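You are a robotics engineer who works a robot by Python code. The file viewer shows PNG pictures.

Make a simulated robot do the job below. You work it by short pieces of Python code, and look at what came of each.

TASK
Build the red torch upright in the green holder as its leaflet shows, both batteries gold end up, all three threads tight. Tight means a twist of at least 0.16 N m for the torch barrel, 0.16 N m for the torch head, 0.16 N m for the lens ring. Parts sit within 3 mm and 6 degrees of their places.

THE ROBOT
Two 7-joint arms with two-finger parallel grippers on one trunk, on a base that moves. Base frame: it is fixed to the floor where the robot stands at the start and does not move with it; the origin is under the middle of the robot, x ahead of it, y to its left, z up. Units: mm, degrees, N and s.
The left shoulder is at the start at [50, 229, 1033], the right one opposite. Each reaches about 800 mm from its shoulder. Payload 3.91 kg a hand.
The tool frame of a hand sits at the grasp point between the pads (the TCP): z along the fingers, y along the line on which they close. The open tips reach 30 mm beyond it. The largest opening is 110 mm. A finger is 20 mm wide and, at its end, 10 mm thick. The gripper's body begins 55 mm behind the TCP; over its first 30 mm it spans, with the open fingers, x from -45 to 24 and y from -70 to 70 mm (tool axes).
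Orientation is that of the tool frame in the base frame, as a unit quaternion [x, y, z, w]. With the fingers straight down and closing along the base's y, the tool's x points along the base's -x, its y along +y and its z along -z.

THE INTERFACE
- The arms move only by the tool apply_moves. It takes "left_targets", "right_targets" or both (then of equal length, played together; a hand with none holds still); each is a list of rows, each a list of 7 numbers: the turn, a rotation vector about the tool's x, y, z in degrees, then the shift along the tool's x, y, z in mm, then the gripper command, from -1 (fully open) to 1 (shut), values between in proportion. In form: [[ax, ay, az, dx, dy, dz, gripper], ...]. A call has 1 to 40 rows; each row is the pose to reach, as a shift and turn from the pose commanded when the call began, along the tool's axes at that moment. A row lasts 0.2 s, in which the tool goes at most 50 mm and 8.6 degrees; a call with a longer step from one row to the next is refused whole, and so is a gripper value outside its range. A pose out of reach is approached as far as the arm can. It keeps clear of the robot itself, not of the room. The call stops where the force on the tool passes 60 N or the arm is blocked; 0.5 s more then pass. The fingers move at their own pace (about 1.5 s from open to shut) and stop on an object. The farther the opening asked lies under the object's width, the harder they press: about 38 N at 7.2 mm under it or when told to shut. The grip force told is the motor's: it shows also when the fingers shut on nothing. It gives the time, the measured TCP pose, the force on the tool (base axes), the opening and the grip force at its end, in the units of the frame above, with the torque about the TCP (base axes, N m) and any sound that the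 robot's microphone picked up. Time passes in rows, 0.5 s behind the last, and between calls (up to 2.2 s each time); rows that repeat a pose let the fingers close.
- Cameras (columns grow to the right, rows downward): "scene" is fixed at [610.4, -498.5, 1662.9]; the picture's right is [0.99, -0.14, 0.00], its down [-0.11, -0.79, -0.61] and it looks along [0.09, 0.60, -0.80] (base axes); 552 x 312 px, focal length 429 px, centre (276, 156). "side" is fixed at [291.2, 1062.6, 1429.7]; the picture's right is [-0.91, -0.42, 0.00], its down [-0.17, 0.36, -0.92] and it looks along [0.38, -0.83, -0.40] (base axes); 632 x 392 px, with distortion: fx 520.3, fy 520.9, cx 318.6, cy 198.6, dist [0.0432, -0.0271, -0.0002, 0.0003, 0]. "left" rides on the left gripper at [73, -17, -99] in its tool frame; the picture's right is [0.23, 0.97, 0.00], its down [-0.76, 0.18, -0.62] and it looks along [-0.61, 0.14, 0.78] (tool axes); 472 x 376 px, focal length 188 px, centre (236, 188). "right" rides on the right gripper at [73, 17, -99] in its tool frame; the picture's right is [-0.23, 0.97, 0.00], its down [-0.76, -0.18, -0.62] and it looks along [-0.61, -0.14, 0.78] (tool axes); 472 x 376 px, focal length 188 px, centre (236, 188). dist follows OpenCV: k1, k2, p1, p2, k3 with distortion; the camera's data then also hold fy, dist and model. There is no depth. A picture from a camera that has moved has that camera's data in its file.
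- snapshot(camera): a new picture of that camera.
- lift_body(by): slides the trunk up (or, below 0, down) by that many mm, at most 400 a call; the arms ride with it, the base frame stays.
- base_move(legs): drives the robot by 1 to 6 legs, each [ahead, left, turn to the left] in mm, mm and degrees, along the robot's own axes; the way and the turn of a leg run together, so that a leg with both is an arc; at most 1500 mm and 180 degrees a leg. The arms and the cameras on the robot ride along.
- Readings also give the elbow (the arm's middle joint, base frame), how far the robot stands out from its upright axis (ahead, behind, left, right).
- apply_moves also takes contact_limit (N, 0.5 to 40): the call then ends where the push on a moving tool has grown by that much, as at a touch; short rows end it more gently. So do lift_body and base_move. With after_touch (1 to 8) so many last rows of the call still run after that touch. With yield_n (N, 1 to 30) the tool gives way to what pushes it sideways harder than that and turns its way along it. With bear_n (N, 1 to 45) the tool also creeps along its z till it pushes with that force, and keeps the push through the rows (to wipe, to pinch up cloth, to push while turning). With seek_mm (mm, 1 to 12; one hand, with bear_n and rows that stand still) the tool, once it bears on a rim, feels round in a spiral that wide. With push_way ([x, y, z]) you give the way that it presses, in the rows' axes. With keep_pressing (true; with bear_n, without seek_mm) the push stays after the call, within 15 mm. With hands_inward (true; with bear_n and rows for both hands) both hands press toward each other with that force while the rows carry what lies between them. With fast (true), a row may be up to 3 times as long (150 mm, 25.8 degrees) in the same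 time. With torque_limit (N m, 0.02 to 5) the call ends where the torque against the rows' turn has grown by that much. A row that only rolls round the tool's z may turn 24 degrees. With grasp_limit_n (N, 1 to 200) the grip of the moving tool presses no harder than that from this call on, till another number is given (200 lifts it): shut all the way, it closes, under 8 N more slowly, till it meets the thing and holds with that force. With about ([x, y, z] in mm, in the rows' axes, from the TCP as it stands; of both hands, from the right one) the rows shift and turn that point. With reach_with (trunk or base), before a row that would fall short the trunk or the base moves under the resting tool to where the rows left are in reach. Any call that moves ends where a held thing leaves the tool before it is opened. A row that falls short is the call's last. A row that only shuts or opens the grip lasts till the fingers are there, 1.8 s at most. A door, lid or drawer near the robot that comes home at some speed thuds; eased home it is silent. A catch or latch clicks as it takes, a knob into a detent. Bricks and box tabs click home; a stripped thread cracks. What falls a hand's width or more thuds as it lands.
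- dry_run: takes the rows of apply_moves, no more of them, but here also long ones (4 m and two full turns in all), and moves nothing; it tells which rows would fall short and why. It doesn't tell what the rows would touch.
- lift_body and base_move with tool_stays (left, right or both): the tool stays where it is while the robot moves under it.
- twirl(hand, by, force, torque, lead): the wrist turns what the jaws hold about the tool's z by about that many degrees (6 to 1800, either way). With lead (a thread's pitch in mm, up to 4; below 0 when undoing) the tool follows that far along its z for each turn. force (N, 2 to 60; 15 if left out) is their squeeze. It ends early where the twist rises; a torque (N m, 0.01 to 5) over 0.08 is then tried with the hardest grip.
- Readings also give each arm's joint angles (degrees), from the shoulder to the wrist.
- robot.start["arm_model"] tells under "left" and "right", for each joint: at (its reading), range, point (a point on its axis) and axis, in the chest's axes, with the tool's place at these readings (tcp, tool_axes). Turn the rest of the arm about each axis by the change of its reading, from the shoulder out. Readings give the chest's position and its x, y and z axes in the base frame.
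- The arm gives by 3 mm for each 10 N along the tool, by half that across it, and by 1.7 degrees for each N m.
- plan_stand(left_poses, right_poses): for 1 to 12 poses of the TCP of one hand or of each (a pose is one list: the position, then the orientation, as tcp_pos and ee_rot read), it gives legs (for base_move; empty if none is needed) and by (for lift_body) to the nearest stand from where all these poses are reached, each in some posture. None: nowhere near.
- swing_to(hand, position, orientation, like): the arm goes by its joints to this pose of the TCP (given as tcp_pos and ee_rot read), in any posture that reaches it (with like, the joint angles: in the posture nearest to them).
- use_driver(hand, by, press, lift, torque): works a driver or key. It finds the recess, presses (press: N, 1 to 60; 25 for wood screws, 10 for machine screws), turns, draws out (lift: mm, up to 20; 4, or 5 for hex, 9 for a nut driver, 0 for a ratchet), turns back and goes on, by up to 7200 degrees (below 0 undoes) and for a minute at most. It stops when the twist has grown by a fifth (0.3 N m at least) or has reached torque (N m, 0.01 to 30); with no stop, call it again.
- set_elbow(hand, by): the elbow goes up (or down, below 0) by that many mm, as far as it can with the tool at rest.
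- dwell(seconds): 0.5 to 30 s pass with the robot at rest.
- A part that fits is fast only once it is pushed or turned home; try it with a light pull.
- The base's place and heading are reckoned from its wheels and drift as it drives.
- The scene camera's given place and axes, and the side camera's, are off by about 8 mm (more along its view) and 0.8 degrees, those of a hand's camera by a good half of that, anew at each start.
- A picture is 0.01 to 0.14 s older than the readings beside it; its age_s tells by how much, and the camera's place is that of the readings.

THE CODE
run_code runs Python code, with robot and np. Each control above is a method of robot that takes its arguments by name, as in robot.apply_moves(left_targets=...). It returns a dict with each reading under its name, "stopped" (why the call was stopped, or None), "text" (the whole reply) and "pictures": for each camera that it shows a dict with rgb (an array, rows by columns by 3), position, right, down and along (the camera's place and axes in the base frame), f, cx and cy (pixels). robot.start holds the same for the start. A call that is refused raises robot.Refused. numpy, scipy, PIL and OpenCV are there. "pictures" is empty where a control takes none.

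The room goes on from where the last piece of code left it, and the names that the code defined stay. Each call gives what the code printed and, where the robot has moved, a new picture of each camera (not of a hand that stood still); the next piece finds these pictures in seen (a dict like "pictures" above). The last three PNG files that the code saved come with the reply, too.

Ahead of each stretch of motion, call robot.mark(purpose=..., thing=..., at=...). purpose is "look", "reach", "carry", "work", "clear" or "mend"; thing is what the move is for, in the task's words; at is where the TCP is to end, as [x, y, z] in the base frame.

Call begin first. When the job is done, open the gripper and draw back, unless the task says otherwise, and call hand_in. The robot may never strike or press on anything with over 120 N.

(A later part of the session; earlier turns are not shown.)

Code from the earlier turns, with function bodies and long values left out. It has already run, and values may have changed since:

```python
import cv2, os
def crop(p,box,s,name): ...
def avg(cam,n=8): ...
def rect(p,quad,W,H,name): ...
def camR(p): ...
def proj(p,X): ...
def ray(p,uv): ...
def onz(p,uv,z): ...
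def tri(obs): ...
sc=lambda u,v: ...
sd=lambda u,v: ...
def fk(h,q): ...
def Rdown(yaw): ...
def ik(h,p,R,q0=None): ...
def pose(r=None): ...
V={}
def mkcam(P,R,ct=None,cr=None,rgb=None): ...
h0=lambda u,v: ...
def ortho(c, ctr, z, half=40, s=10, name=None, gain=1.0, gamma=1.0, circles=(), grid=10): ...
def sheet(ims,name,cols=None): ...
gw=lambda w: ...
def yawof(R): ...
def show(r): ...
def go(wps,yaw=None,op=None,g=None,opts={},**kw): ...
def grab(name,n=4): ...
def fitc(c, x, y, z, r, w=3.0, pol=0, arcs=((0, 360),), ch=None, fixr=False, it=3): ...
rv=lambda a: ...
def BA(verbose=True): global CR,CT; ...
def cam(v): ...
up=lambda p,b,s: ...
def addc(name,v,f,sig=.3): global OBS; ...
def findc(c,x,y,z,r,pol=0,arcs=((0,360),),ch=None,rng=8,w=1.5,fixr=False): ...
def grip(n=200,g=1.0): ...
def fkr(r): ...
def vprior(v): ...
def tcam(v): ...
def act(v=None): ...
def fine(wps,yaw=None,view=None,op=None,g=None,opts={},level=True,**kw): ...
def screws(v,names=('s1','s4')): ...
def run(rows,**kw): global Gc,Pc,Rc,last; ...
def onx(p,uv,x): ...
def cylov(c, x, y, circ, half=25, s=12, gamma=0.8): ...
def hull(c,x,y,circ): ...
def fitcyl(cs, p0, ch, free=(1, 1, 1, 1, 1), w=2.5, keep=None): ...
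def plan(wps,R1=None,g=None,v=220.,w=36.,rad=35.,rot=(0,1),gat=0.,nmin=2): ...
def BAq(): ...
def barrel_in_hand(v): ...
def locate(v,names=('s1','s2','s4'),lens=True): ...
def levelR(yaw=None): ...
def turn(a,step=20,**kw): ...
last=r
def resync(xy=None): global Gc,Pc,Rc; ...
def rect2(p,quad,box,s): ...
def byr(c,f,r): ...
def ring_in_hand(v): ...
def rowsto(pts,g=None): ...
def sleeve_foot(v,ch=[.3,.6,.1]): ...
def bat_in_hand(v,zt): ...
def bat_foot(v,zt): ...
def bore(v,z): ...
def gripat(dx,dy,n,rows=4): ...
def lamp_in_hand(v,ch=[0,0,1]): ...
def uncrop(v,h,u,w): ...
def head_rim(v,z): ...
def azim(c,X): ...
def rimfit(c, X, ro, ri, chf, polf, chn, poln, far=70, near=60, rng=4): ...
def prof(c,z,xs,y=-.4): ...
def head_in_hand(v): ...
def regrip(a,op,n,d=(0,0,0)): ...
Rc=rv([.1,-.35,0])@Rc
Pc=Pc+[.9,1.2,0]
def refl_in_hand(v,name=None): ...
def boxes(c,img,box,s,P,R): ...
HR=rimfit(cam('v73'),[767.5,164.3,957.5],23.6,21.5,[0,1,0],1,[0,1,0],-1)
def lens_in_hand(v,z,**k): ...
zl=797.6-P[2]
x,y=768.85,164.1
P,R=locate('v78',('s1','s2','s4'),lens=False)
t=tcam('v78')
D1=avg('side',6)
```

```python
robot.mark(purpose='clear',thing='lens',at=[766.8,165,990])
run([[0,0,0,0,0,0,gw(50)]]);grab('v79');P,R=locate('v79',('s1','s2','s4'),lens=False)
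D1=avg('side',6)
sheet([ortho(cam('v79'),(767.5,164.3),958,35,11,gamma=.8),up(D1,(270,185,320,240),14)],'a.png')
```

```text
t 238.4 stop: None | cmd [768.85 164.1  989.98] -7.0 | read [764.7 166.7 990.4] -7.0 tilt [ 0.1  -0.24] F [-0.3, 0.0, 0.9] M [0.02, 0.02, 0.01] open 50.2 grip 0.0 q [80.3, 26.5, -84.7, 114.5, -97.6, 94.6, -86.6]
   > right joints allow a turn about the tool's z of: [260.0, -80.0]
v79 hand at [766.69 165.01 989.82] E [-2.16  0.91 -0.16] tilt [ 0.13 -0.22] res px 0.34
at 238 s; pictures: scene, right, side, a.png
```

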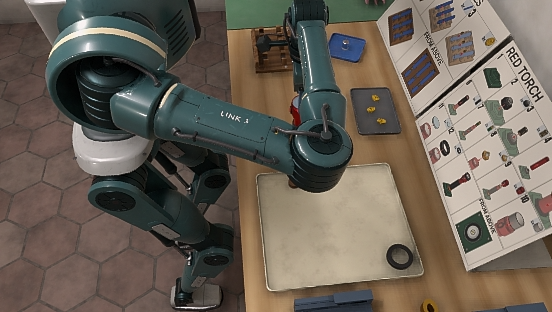

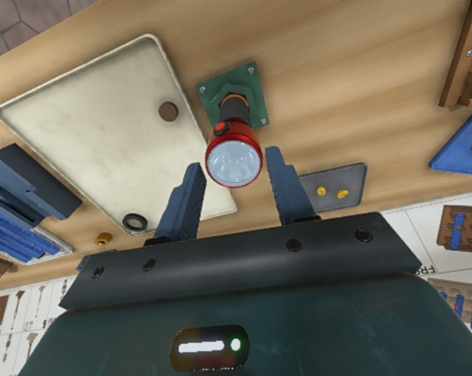

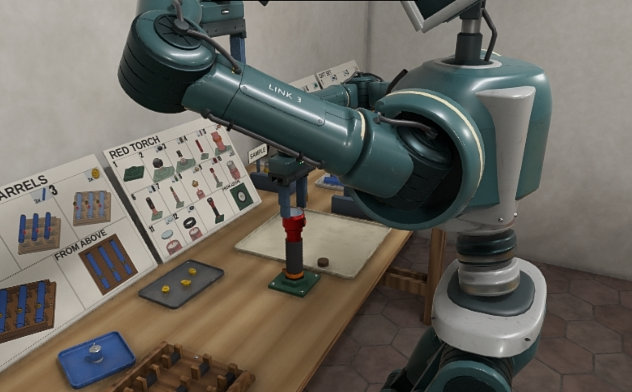

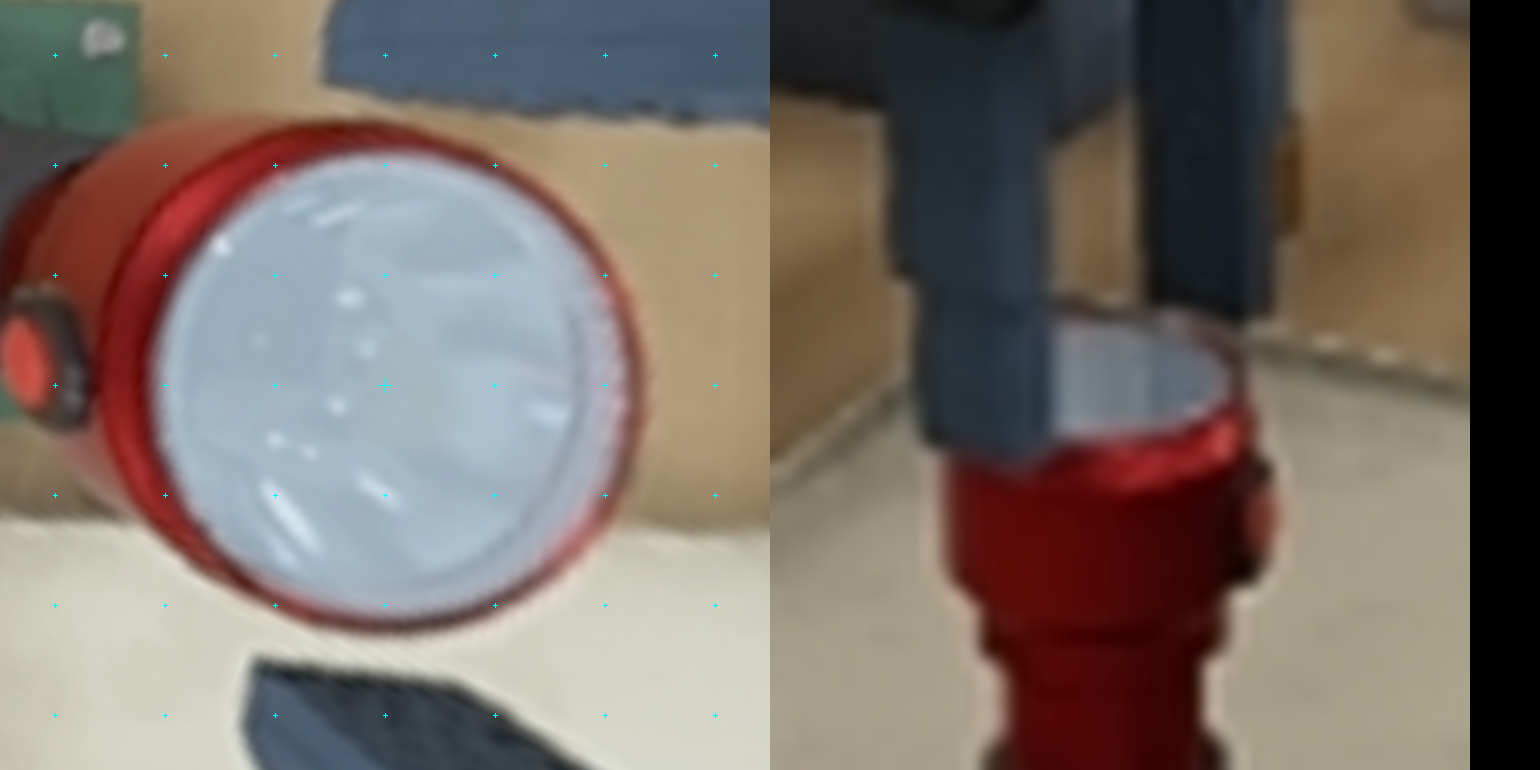

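```python
robot.mark(purpose='reach',thing='lens ring',at=[933,-149.5,836])
rows=plan([[Pc[0],Pc[1],1012],[890,-70,970],[934.8,-149.6,890],[934.8,-149.6,836]],Rdown(-45),gw(68),rad=25,w=41,gat=.05)
print(len(rows),robot.dry_run(right_targets=rows)['text'])
run(rows);grab('v80');P=act('v80')[0];print(P)
rg=fitcyl([cam(v) for v in('v80','v4','v58','v57','v52','v1')],[933,-149.5,782.3,793,27.2],[.3,.6,.1])
rg1=fitcyl([cam('v80')],rg,[.3,.6,.1],free=(1,1,0,0,1))
im=ortho(cam('v58'),rg[:2],786,60,7)
for s_ in(1,-1):
    q=np.array([Rc[:2,:2]@[a,s_*b] for a,b in[(-10,32),(10,32),(10,42),(-10,42)]]);cv2.polylines(im,[np.c_[(q[:,0]+60)*7,(60-q[:,1])*7].astype(np.int32)],True,(255,0,255),1)
sheet([im],'a.png')
```

```text
14 every row is in reach
t 241.6 stop: None | cmd [ 934.8 -149.6  836. ] -45.0 | read [ 931.7 -150.7  835.2] -45.3 tilt [-0.04 -0.11] F [0.1, -0.6, -0.1] M [0.01, -0.01, -0.01] open 68.1 grip 0.1 q [65.9, 45.9, -83.0, 64.4, -100.8, 73.5, -116.8]
   > right joints allow a turn about the tool's z of: [290.0, -50.0]
[ 931.92 -149.79  835.26]
cyl [ 933.31 -150.92  781.53  791.53   27.53] res 0.28 1133
cyl [ 933.28 -151.33  781.53  791.53   27.54] res 0.08 198
at 242 s; pictures: scene, right, side, a.png
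```

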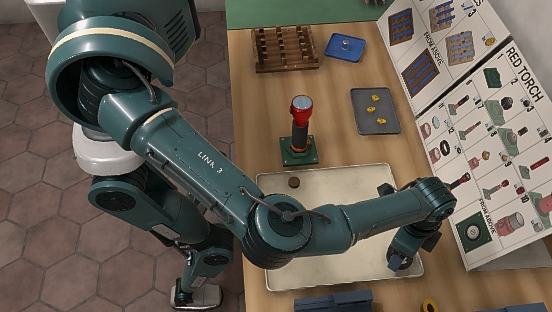

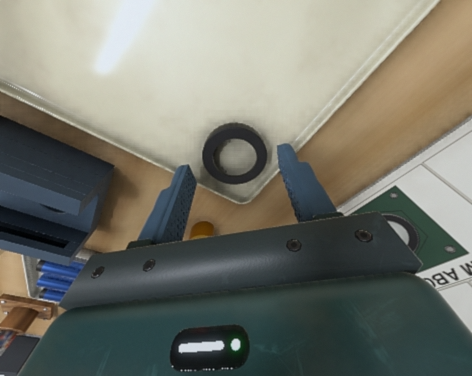

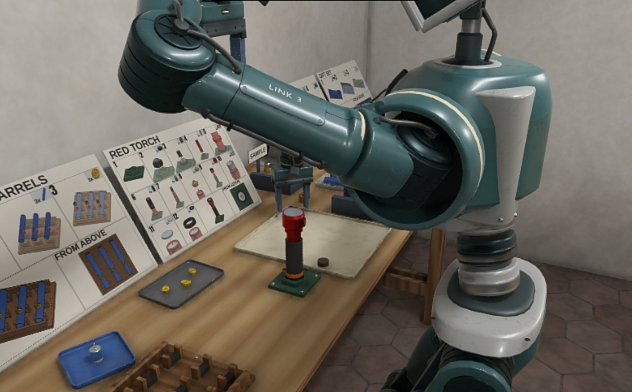

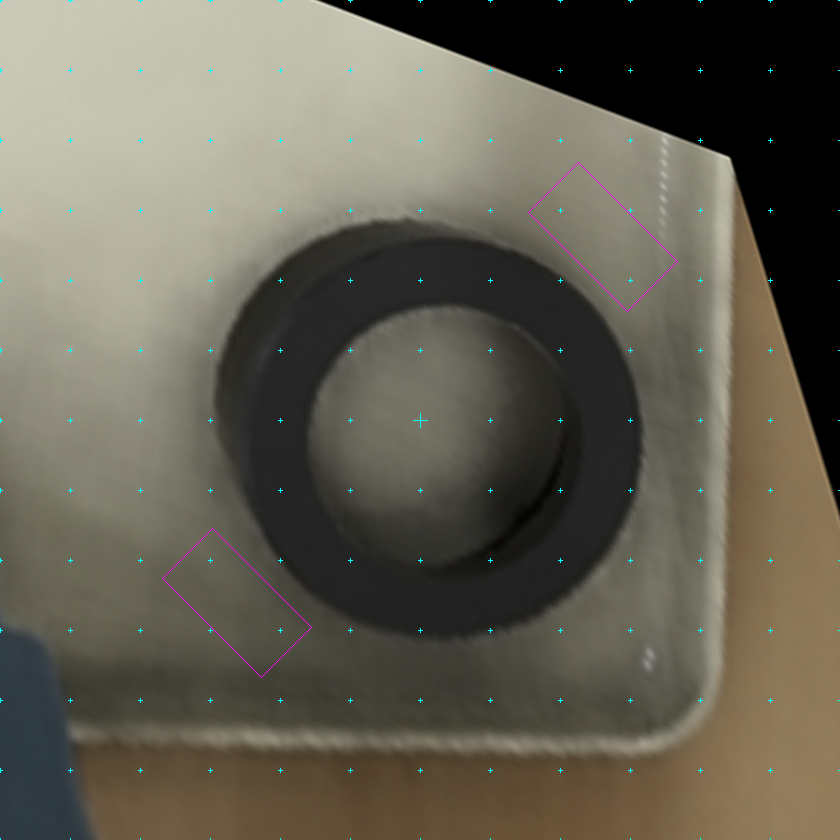

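```python
robot.mark(purpose='reach',thing='lens ring',at=[933.3,-151,815.5])
r=go([[935.3,-150.9,830],[935.3,-150.9,815.8]],yaw=-42,op=63,v=20,rad=2,rot=(0,.5),opts=dict(contact_limit=3));grab('v81');P=act('v81')[0];print(P)
zg=792-P[2]
def bezel_in_hand(v):
    t=tcam(v);a=findc(t,0,0,zg,27.3,pol=1,arcs=((-65,50),),rng=4,fixr=True);b=findc(t,0,0,zg-10,27.3,pol=1,arcs=((120,225),),rng=4,fixr=True);c=findc(t,0,0,zg,18.7,pol=-1,arcs=((110,230),),rng=4,fixr=True)
    print('far top',a[:2],'near bottom',b[:2],'near inner',c[:2]);return (a+b)/2
a=bezel_in_hand('v81')
if np.hypot(*a[:2])<2.5 and P[2]<817.5:
    gripat(.6*a[0],.5*(a[1]+.25),16,3);grab('v82');a=bezel_in_hand('v82')
crop(V[list(V)[-1]],(171,110,301,215),7,'a.png')
```

```text
t 243.3 stop: None | cmd [ 935.3 -150.9  815.8] -42.0 | read [ 933.2 -150.2  815.1] -42.3 tilt [-0.04 -0.11] F [0.8, 0.6, 0.4] M [0.03, 0.02, -0.01] open 63.6 grip 0.0 q [64.2, 44.5, -83.4, 61.6, -100.9, 71.3, -121.0]
   > right joints allow a turn about the tool's z of: [290.0, -50.0]
[ 931.96 -150.64  815.49]
far top [1.46 1.65] near bottom [1.18 1.51] near inner [2.04 1.63]
t 244.3 stop: None | cmd [ 936.5  -150.75  815.8 ] -42.0 | read [ 932.8 -150.8  815.6] -42.1 tilt [-0.08 -0.21] F [0.7, 0.2, 0.2] M [0.0, -0.04, -0.01] open 53.5 grip 15.3 q [64.3, 44.3, -83.3, 61.0, -100.8, 71.4, -121.4]
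   > right joints allow a turn about the tool's z of: [290.0, -50.0]
far top [ 0.65 -0.31] near bottom [ 0.2  -0.32] near inner [ 1.18 -0.26]
at 244 s; pictures: scene, right, side, a.png
```

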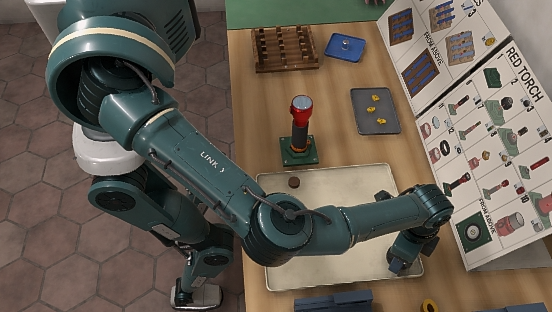

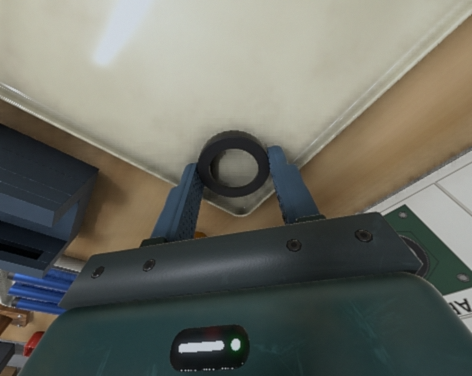

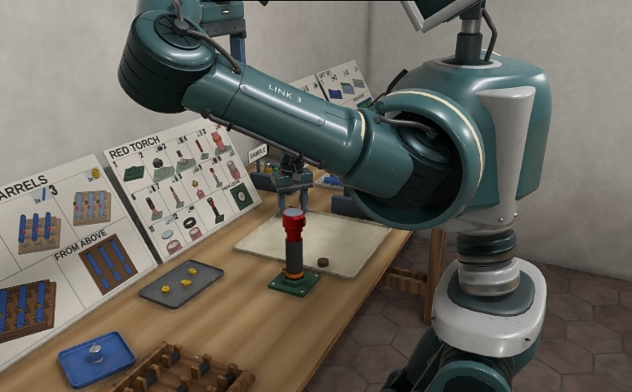

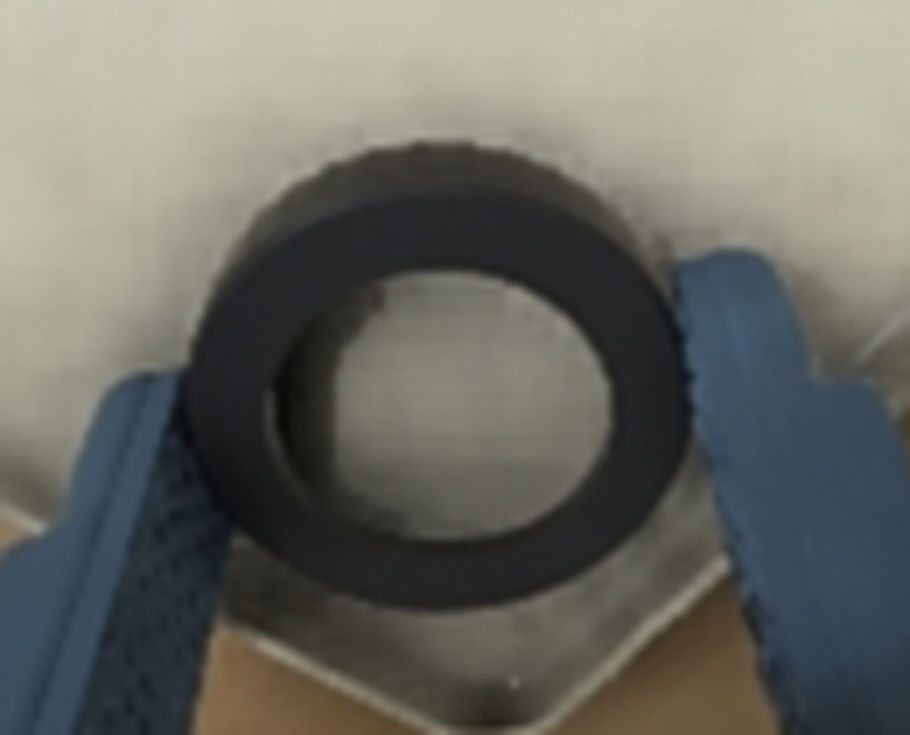

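```python
robot.mark(purpose='carry',thing='lens ring',at=[767.1,164.6,989])
go([[Pc[0],Pc[1],890],[810,85,1020],[769,164,1020],[769,164,1000]],yaw=18,rad=35,w=41,rot=(.15,.93));grab('v83');P,R=locate('v83',('s1','s4'),lens=False)
a=bezel_in_hand('v83');print('ring',P+R@Rdown(0).T@[.45,-.3,-33.5])
print('shoulder',findc(cam('v83'),767.8,164.1,951,24.2,pol=1,ch=[0,1,0],arcs=((140,170),(200,240)),rng=3,fixr=True))
D1=avg('side',6)
sheet([up(V['v83'],(181,100,291,200),7),up(D1,(270,185,320,235),14)],'a.png')
```

```text
t 247.7 stop: None | cmd [ 769.  164. 1000.] 18.0 | read [ 767.2  164.1 1000.5] 17.9 tilt [-0.24  0.08] F [0.0, -0.3, -0.5] M [0.05, 0.02, 0.01] open 53.5 grip 14.8 q [81.2, 26.6, -83.6, 114.5, -96.1, 95.5, -111.8]
   > right joints allow a turn about the tool's z of: [280.0, -60.0]
v83 hand at [ 767.35  163.69 1000.34] E [-1.65 -0.31  0.34] tilt [-0.07  0.01] res px 0.27
far top [ 0.63 -0.45] near bottom [ 0.62 -0.78] near inner [ 0.84 -0.56]
ring [767.83 163.55 966.84]
shoulder [768.23 163.8  951.    24.2    0.08   1.  ]
at 248 s; pictures: scene, right, side, a.png
```

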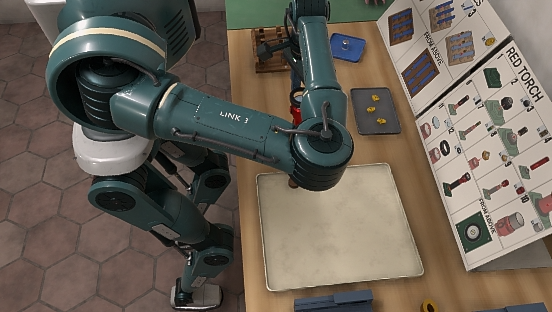

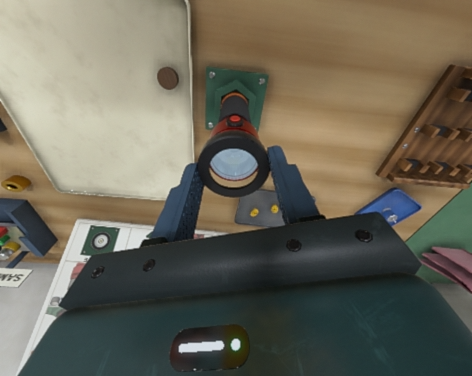

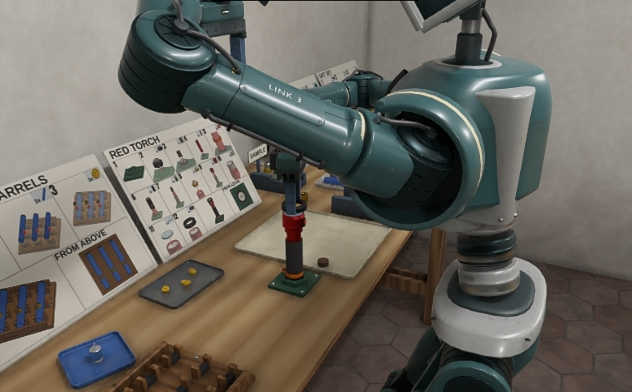

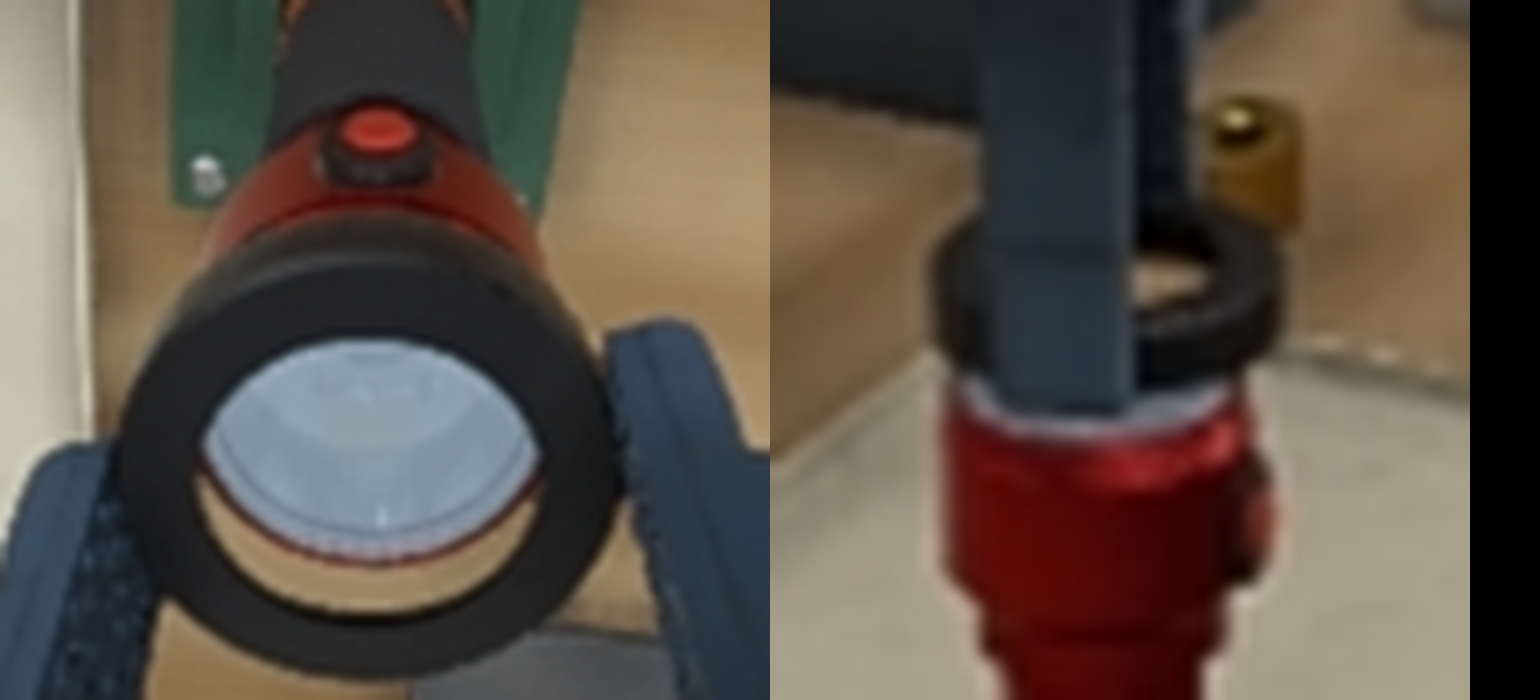

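```python
x,y=769.0,164.1
r=run(rowsto([[x,y,z] for z in [998,996,994]+list(np.arange(992.8,982,-1.2))]),contact_limit=3);grab('v84');P,R=locate('v84',('s1','s4'),lens=False)
a=bezel_in_hand('v84');print('ring',P+R@Rdown(0).T@[.45,-.3,-33.5])
D1=avg('side',6)
sheet([up(V['v84'],(181,100,291,200),7),up(D1,(270,185,320,235),14)],'a.png')
```

```text
t 250.3 stop: stopped in row 10 (right hand): the force on the tool changed by as much as was asked; the commanded pose now lies on the row's line, as far along as the tool got | cmd [769.  164.1 987.8] 18.0 | read [766.8 164.4 987.7] 17.8 tilt [ 0.13 -0.1 ] F [0.1, -0.1, 0.3] M [0.0, -0.01, 0.03] open 53.5 grip 14.5 q [80.1, 26.6, -84.8, 114.6, -98.0, 94.5, -111.6]
   > right joints allow a turn about the tool's z of: [290.0, -60.0]
   > stopped in row 10 (right hand): the force on the tool changed by as much as was asked; the commanded pose now lies on the row's line, as far along as the tool got
v84 hand at [766.54 164.16 988.06] E [-2.46  0.06  0.26] tilt [ 0.21 -0.15] res px 0.32
far top [ 0.8  -0.45] near bottom [ 0.68 -0.29] near inner [ 0.72 -0.53]
ring [767.19 163.92 954.56]
at 250 s; pictures: scene, right, side, a.png
```

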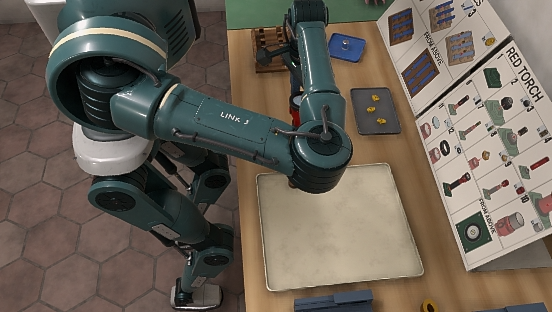

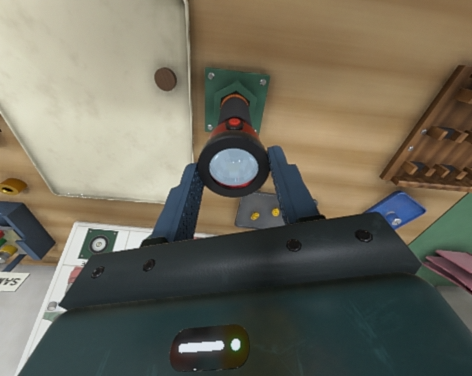

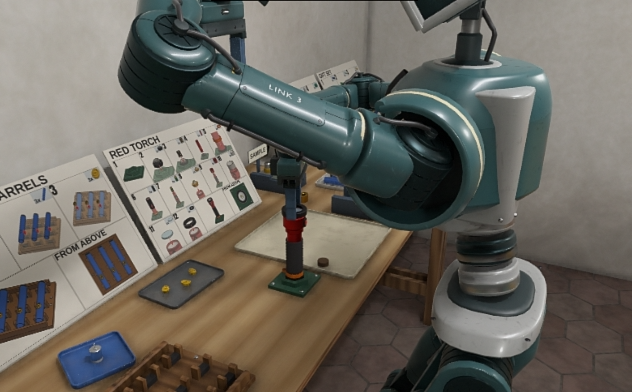

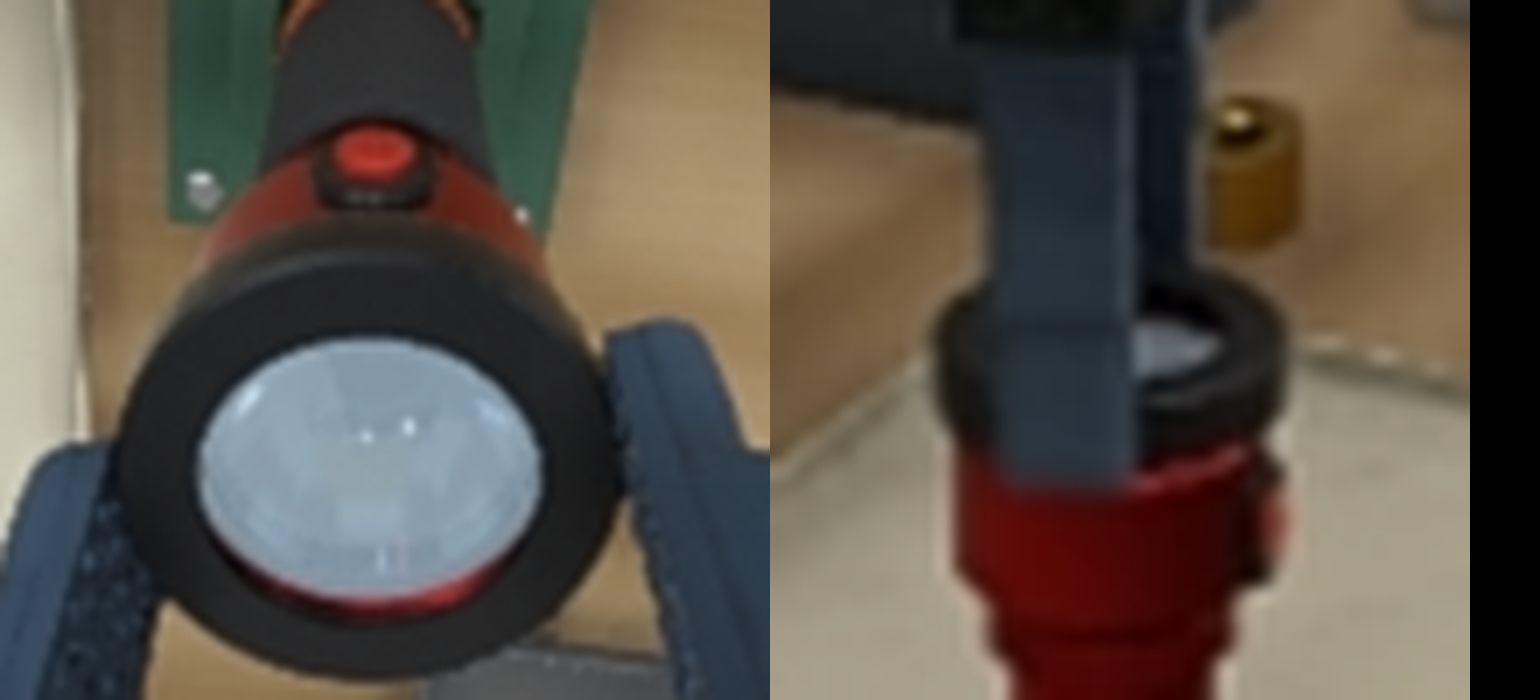

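```python
robot.mark(purpose='work',thing='lens ring',at=[767.2,164.2,985])
def regrip(a,op,n,d=(0,0,0)):
    m=int(np.ceil(abs(a)/23.5-1.7));u=np.cumsum([.5]+[1]*m+[.85,.35]);u/=u[-1];s=list(map(float,Rc.T@np.array(d,float)))
    return run([[0,0,0,0,0,0,gw(op)]]+([[0,0,-4,*s,gw(op)]] if any(d) else [])+[[0,0,-a*k,*s,gw(op)] for k in u]+[[0,0,-a,*s,1.0]],grasp_limit_n=n)
tot=0
def stroke(step):
    global tot
    y0=yawof(act()[1]);r=turn(216,step=step,bear_n=2,torque_limit=0.1);tot+=(y0-yawof(act()[1])+20)%360-20;print('total',tot,act()[0]);return r
r=stroke(20);grab('v85');bezel_in_hand('v85')
if not r['stopped']:
    r=regrip(216,66,9,(0,-.4,988-tot/240-Pc[2]))
    if not r['stopped'] and 52<r['right_opening']<55.5: r=stroke(18)
grab('v86');bezel_in_hand('v86');D1=avg('side',6)
sheet([up(V['v86'],(181,100,291,200),7),up(D1,(270,185,320,235),14)],'a.png')
```

```text
t 253.0 stop: None | cmd [769.   164.1  986.94] 162.0 | read [767.  163.4 988. ] 162.2 tilt [0.13 0.1 ] F [0.0, 0.1, 1.0] M [-0.03, -0.08, 0.03] open 53.5 grip 15.3 q [68.5, 24.7, -72.8, 114.5, -105.0, 104.7, 101.8]
   > right joints allow a turn about the tool's z of: [70.0, -270.0]
total 215.73169348830353 [766.46 163.59 987.24]
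far top [ 1.08 -0.35] near bottom [ 0.78 -0.33] near inner [ 0.75 -0.59]
t 257.3 stop: None | cmd [769.  163.7 987.1] 18.0 | read [766.1 164.2 987.7] 17.8 tilt [-0.02  0.11] F [0.4, 0.3, -0.2] M [-0.03, -0.03, 0.0] open 54.8 grip 10.6 q [82.7, 27.2, -87.6, 114.7, -96.3, 91.6, -111.6]
   > right joints allow a turn about the tool's z of: [290.0, -60.0]
t 260.3 stop: None | cmd [769.   163.7  985.52] 162.0 | read [767.9 164.8 986.3] 161.9 tilt [-0.32  0.17] F [0.9, 0.5, 0.7] M [0.17, -0.1, 0.03] open 54.8 grip 10.7 q [72.6, 25.8, -77.1, 114.3, -102.1, 100.8, 102.9]
   > right joints allow a turn about the tool's z of: [70.0, -270.0]
total 431.76185379763734 [767.52 164.89 985.73]
far top [-4.17 -4.  ] near bottom [ 3.61 -0.64] near inner [ 3.97 -0.64]
at 260 s; pictures: scene, right, side, a.png
```

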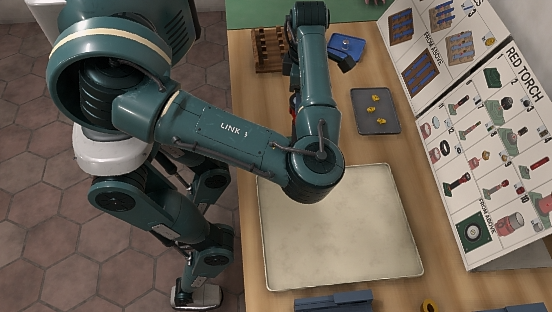

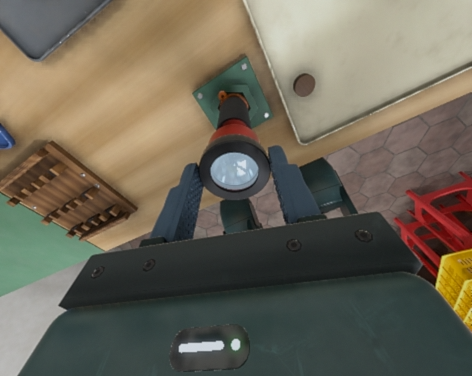

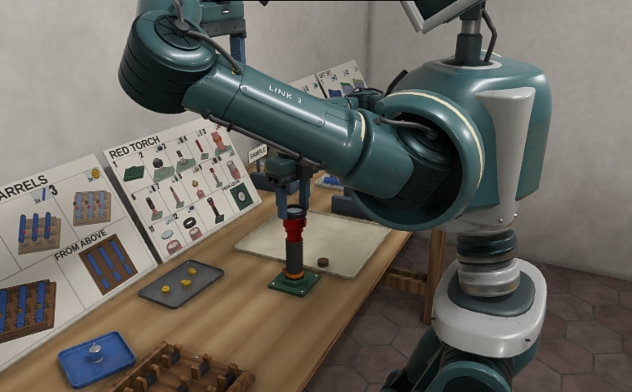

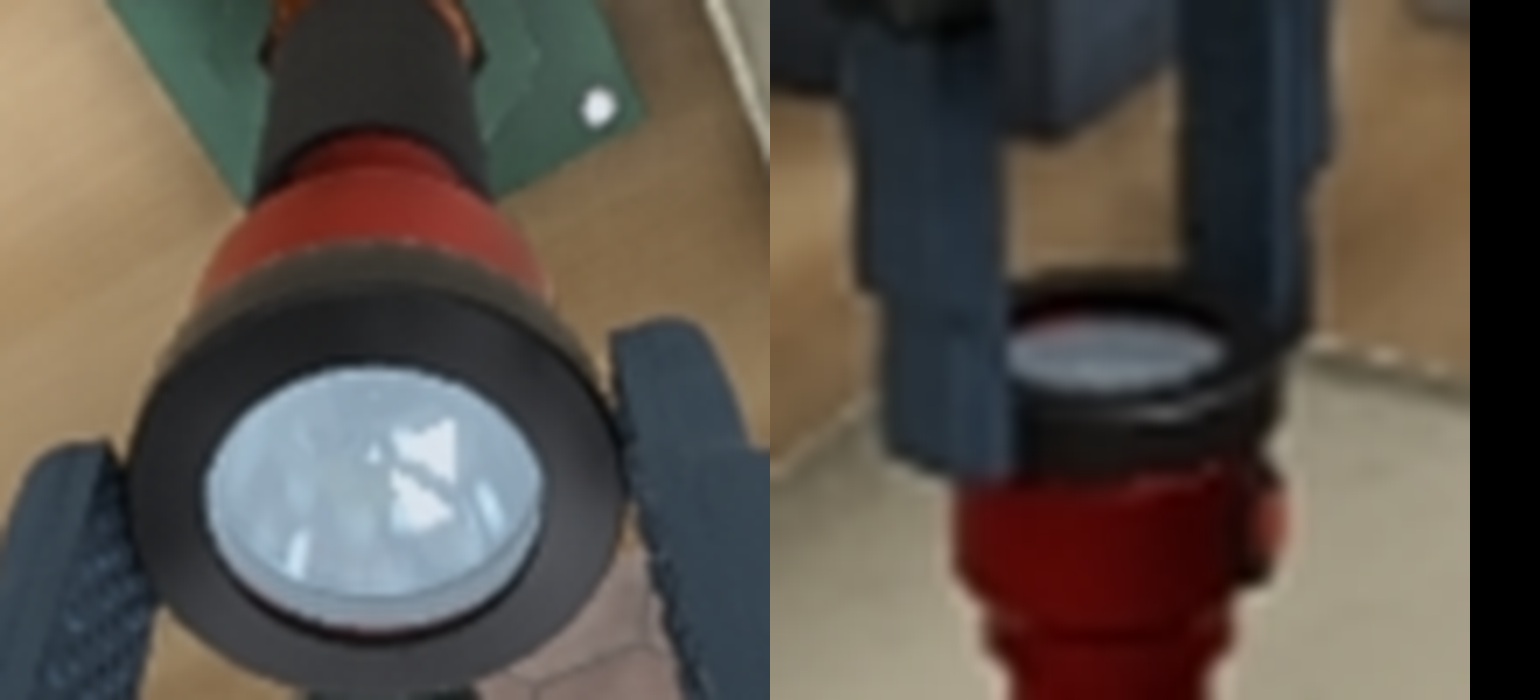

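```python
for v in('v84','v85','v86'):
    P,R=locate(v,('s1','s4') if v=='v84' else('s2','s3','s4'),lens=False);c=cam(v);az=azim(c,[768,164])+180
    print(' sleeve top',findc(c,768,164,892.8,16,pol=-1,ch=[1,0,0],arcs=((az-50,az+50),),rng=4,fixr=True)[:2],
     'head body',findc(c,768,164,928,24.3,pol=-1,ch=[1,-1,0],arcs=((az-65,az-35),(az+35,az+65)),rng=4,fixr=True)[:2],
     'ring inner',findc(c,768,164,964.5,18.7,pol=-1,arcs=((az-60,az+60),),rng=5,fixr=True)[:2])
```

```text
v84 hand at [766.54 164.16 988.06] E [-2.46  0.06  0.26] tilt [ 0.21 -0.15] res px 0.32
 sleeve top [767.51 164.  ] head body [766.27 163.82] ring inner [767.48 163.85]
v85 hand at [767.08 164.35 986.95] E [-1.92  0.25  0.01] tilt [0.1  0.11] res px 0.18
 sleeve top [767.86 164.23] head body [767.69 164.18] ring inner [766.98 164.91]
v86 hand at [767.86 164.11 985.78] E [-1.14  0.41  0.26] tilt [-0.27  0.14] res px 0.56
 sleeve top [766.99 164.71] head body [765.84 165.03] ring inner [765.15 165.42]
at 260 s; pictures: none, as the robot has not moved
```

```python
def back(a,op,d=(0,0,0)):
    m=int(np.ceil(abs(a)/23.5-1.7));u=np.cumsum([.5]+[1]*m+[.85,.35]);u/=u[-1];s=list(map(float,Rc.T@np.array(d,float)))
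    return run([[0,0,0,0,0,0,gw(op)]]+([[0,0,-4,*s,gw(op)]] if any(d) else [])+[[0,0,-a*k,*s,gw(op)] for k in u])
def centre(v):
    grab(v);P,R=locate(v,('s1','s4'),lens=False);c=cam(v);az=azim(c,[768,164])+180
    a=findc(c,768,164,892.8,16,pol=-1,ch=[1,0,0],arcs=((az-60,az-25),(az+25,az+60)),rng=4,fixr=True);b=findc(c,768,164,964.5-tot/240,18.7,pol=-1,arcs=((az-60,az+60),),rng=5,fixr=True)
    o=Rdown(0)@R.T@(np.array([767.9,164.15,P[2]-28])-P);print('sleeve top',a[:2],'ring',b[:2],'offset',o[:2]);return o
back(216,66,(.8,.1,988-tot/240-Pc[2]));o=centre('v87')
if np.hypot(*o[:2])<2.5:
    gripat(.6*o[0],.5*(o[1]+.25),9,3)
    if 52<last['right_opening']<55.5: r=stroke(16)
grab('v88');bezel_in_hand('v88');D1=avg('side',6)
sheet([up(V['v87'],(181,100,291,200),7),up(D1,(270,185,320,235),14)],'a.png')
```

```text
t 263.5 stop: None | cmd [769.8 163.8 986.2] 18.0 | read [767.1 162.  986.2] 17.8 tilt [0.19 0.26] F [0.4, 0.1, 0.2] M [-0.01, 0.0, -0.01] open 65.5 grip 0.1 q [81.8, 27.2, -86.8, 114.7, -97.0, 92.4, -111.7]
   > right joints allow a turn about the tool's z of: [290.0, -60.0]
v87 hand at [767.41 162.73 985.82] E [-2.39 -1.07 -0.38] tilt [0.21 0.18] res px 0.21
sleeve top [769.72 164.82] ring [769.61 164.31] offset [0.78 1.14]
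t 265.3 stop: None | cmd [770.03 164.61 986.2 ] 18.0 | read [767.3 164.1 985.8] 17.9 tilt [0.21 0.15] F [-0.3, 0.5, -0.5] M [-0.01, -0.01, -0.01] open 54.3 grip 9.2 q [81.8, 27.0, -86.8, 114.5, -97.0, 92.4, -111.7]
   > right joints allow a turn about the tool's z of: [290.0, -60.0]
t 268.6 stop: None | cmd [770.03 164.61 984.44] 162.0 | read [766.7 163.5 985.4] 161.6 tilt [0.04 0.23] F [-0.2, -0.7, 2.2] M [0.02, 0.03, 0.06] open 54.3 grip 9.2 q [71.1, 25.6, -75.6, 114.4, -103.2, 102.0, 102.7]
   > right joints allow a turn about the tool's z of: [70.0, -270.0]
total 648.0915183973509 [766.98 164.07 985.1 ]
far top [ 2.15 -0.26] near bottom [ 2.07 -0.55] near inner [ 2.24 -0.6 ]
at 269 s; pictures: scene, side, a.png
```

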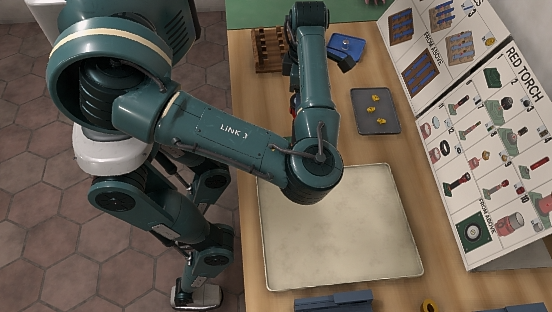

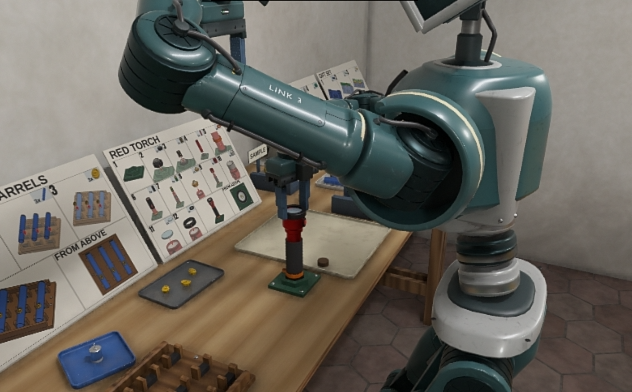

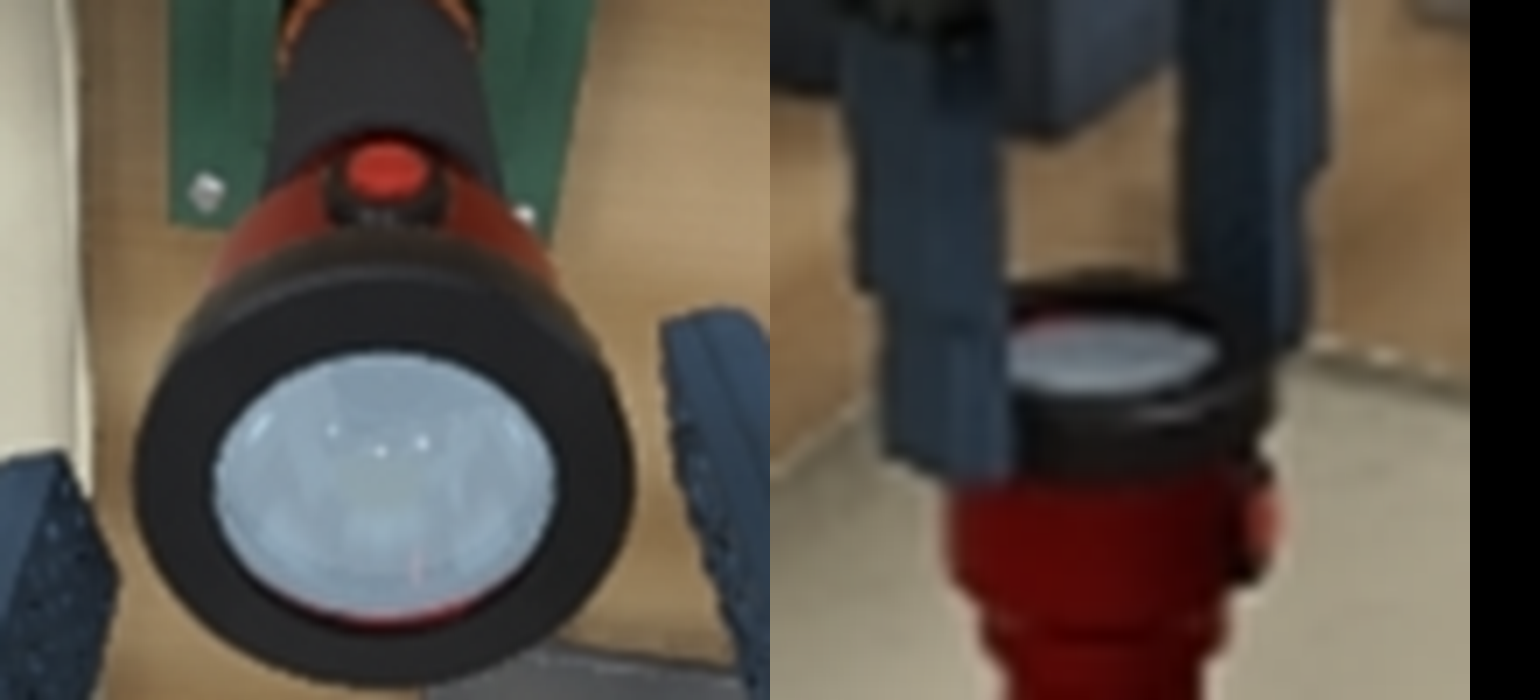

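```python
def centre(v):
    grab(v);P,R=locate(v,('s1','s4'),lens=False);c=cam(v);az=azim(c,[768,164])+180
    a=findc(c,768,164,892.8,16,pol=-1,ch=[1,0,0],arcs=((az-60,az-25),(az+25,az+60)),rng=4,fixr=True);b=findc(c,768,164,964.5-tot/300,18.7,pol=-1,arcs=((az-60,az+60),),rng=5,fixr=True)
    o=Rdown(0)@R.T@(b[:3]-P);print('sleeve top',a[:2],'ring',b[:2],'offset',o[:2]);return o
back(216,66,(.8,0,988-tot/300-Pc[2]));o=centre('v89')
if np.hypot(*o[:2])<2.5:
    gripat(.6*o[0],.5*(o[1]+.25),9,3)
    if 52<last['right_opening']<55.5: r=stroke(12)
grab('v90');bezel_in_hand('v90');D1=avg('side',6)
sheet([up(V['v89'],(181,60,291,200),5),up(D1,(270,185,320,235),14)],'a.png')
```

```text
t 271.8 stop: None | cmd [770.83 164.61 985.84] 18.0 | read [768.7 164.5 986.6] 17.9 tilt [ 0.04 -0.23] F [0.2, 0.0, 0.3] M [0.0, -0.01, -0.04] open 66.5 grip 0.0 q [82.5, 26.9, -87.7, 114.2, -96.5, 92.0, -111.9]
   > right joints allow a turn about the tool's z of: [290.0, -60.0]
v89 hand at [768.44 164.02 986.11] E [-2.38 -0.58  0.27] tilt [ 0.03 -0.22] res px 0.53
sleeve top [769.39 164.86] ring [769.41 164.61] offset [1.12 0.35]
t 273.3 stop: None | cmd [771.37 165.1  985.84] 18.0 | read [768.4 164.4 985.9] 18.2 tilt [ 0.02 -0.11] F [0.5, 0.2, -0.2] M [0.04, 0.0, -0.03] open 54.3 grip 9.1 q [82.5, 26.8, -87.6, 114.1, -96.6, 92.0, -111.9]
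   > right joints allow a turn about the tool's z of: [290.0, -60.0]
t 277.4 stop: None | cmd [771.37 165.1  984.59] 162.0 | read [769.1 164.1 985.5] 161.7 tilt [-0.09  0.13] F [0.4, 0.1, 2.1] M [0.0, -0.02, 0.05] open 54.3 grip 9.4 q [72.0, 25.7, -76.7, 114.1, -102.7, 101.1, 102.6]
   > right joints allow a turn about the tool's z of: [70.0, -270.0]
total 864.4779292162136 [768.49 164.12 985.22]
far top [ 0.82 -0.16] near bottom [ 1.02 -0.36] near inner [ 0.84 -0.47]
at 277 s; pictures: scene, side, a.png
```

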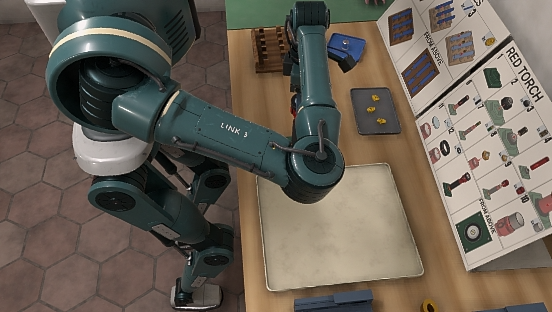

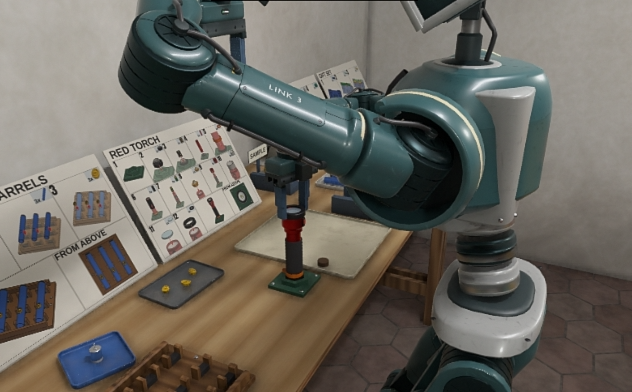

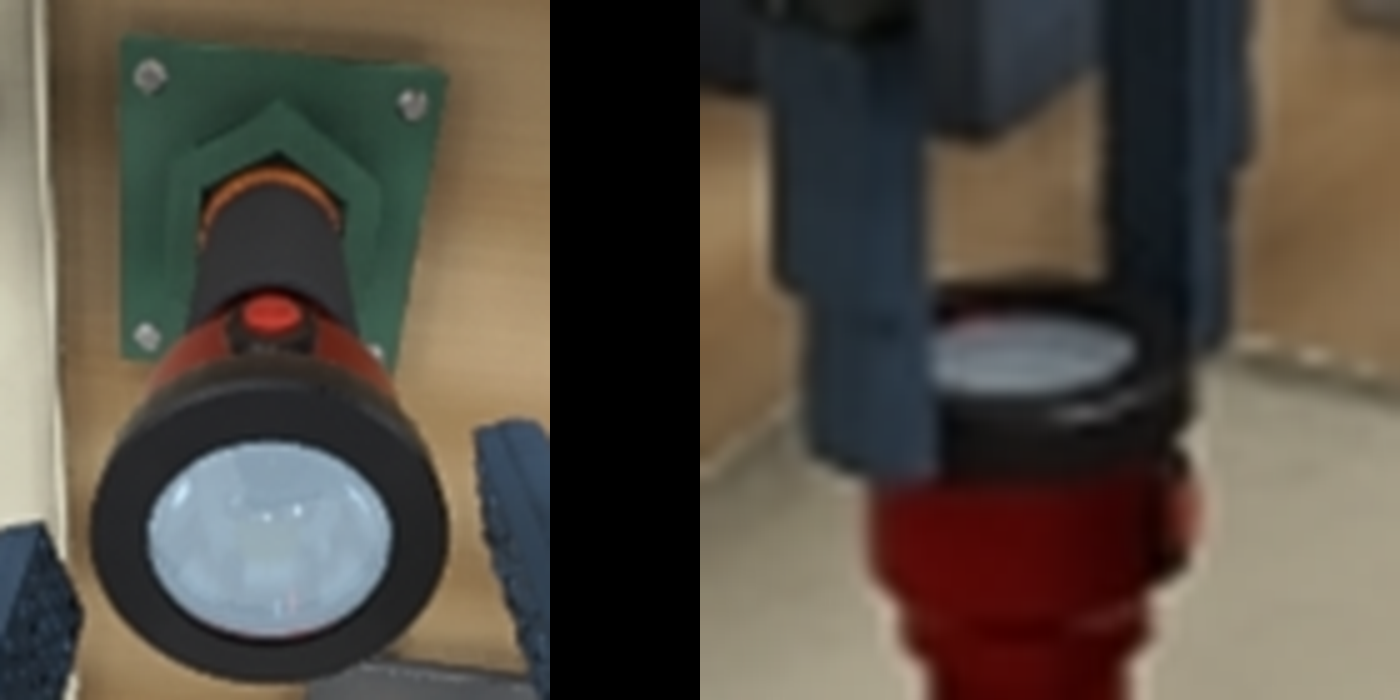

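```python
back(216,66,(0,0,988-tot/300-Pc[2]));o=centre('v91')
if np.hypot(*o[:2])<2.5:
    gripat(.6*o[0],.5*(o[1]+.25),12,3)
    if 52<last['right_opening']<55.5:
        y0=yawof(act()[1]);A=np.cumsum([13]*14+[8,5,3]+[1.4]*23)
        r=run([[0,0,float(a),0,0,0,1.] for a in A],bear_n=2,torque_limit=0.18);tot+=(y0-yawof(act()[1])+20)%360-20;print('total',tot,act()[0])
grab('v92');bezel_in_hand('v92');D1=avg('side',6)
sheet([up(V['v92'],(181,60,291,200),5),up(D1,(270,185,320,235),14)],'a.png')
```

```text
t 280.7 stop: None | cmd [771.37 165.1  985.12] 18.0 | read [767.5 163.8 985.3] 17.9 tilt [-0.1  -0.13] F [-0.8, -0.4, 0.2] M [0.0, -0.02, 0.01] open 65.8 grip 0.0 q [82.9, 26.7, -88.2, 113.9, -96.3, 91.3, -111.9]
   > right joints allow a turn about the tool's z of: [290.0, -60.0]
v91 hand at [768.93 164.44 985.17] E [-2.44 -0.66  0.05] tilt [-0.04 -0.07] res px 0.14
sleeve top [768.53 165.92] ring [769.27 164.37] offset [ 0.32 -0.15]
t 282.2 stop: None | cmd [771.54 165.21 985.12] 18.0 | read [767.5 163.4 984.8] 18.1 tilt [-0.11 -0.02] F [-0.6, 0.8, 0.0] M [0.01, 0.03, 0.0] open 54.4 grip 10.3 q [82.8, 26.8, -88.3, 114.0, -96.4, 91.3, -112.0]
   > right joints allow a turn about the tool's z of: [290.0, -60.0]
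t 287.6 stop: stopped in row 20 (right hand): the torque grew by the amount asked; the commanded pose is now the measured one | cmd [771.54 165.21 984.5 ] 177.5 | read [768.1 163.9 985.2] 177.6 tilt [-0.23  0.12] F [-0.2, 0.2, 0.1] M [-0.02, -0.01, 0.02] open 54.4 grip 10.9 q [73.4, 26.0, -78.4, 113.9, -101.8, 99.6, 87.0]
   > right joints allow a turn about the tool's z of: [90.0, -260.0]
   > stopped in row 20 (right hand): the torque grew by the amount asked; the commanded pose is now the measured one
total 1065.0266504065535 [768.27 163.96 984.53]
far top [ 0.7  -0.05] near bottom [ 0.64 -0.58] near inner [ 0.62 -0.56]
at 288 s; pictures: scene, right, side, a.png
```

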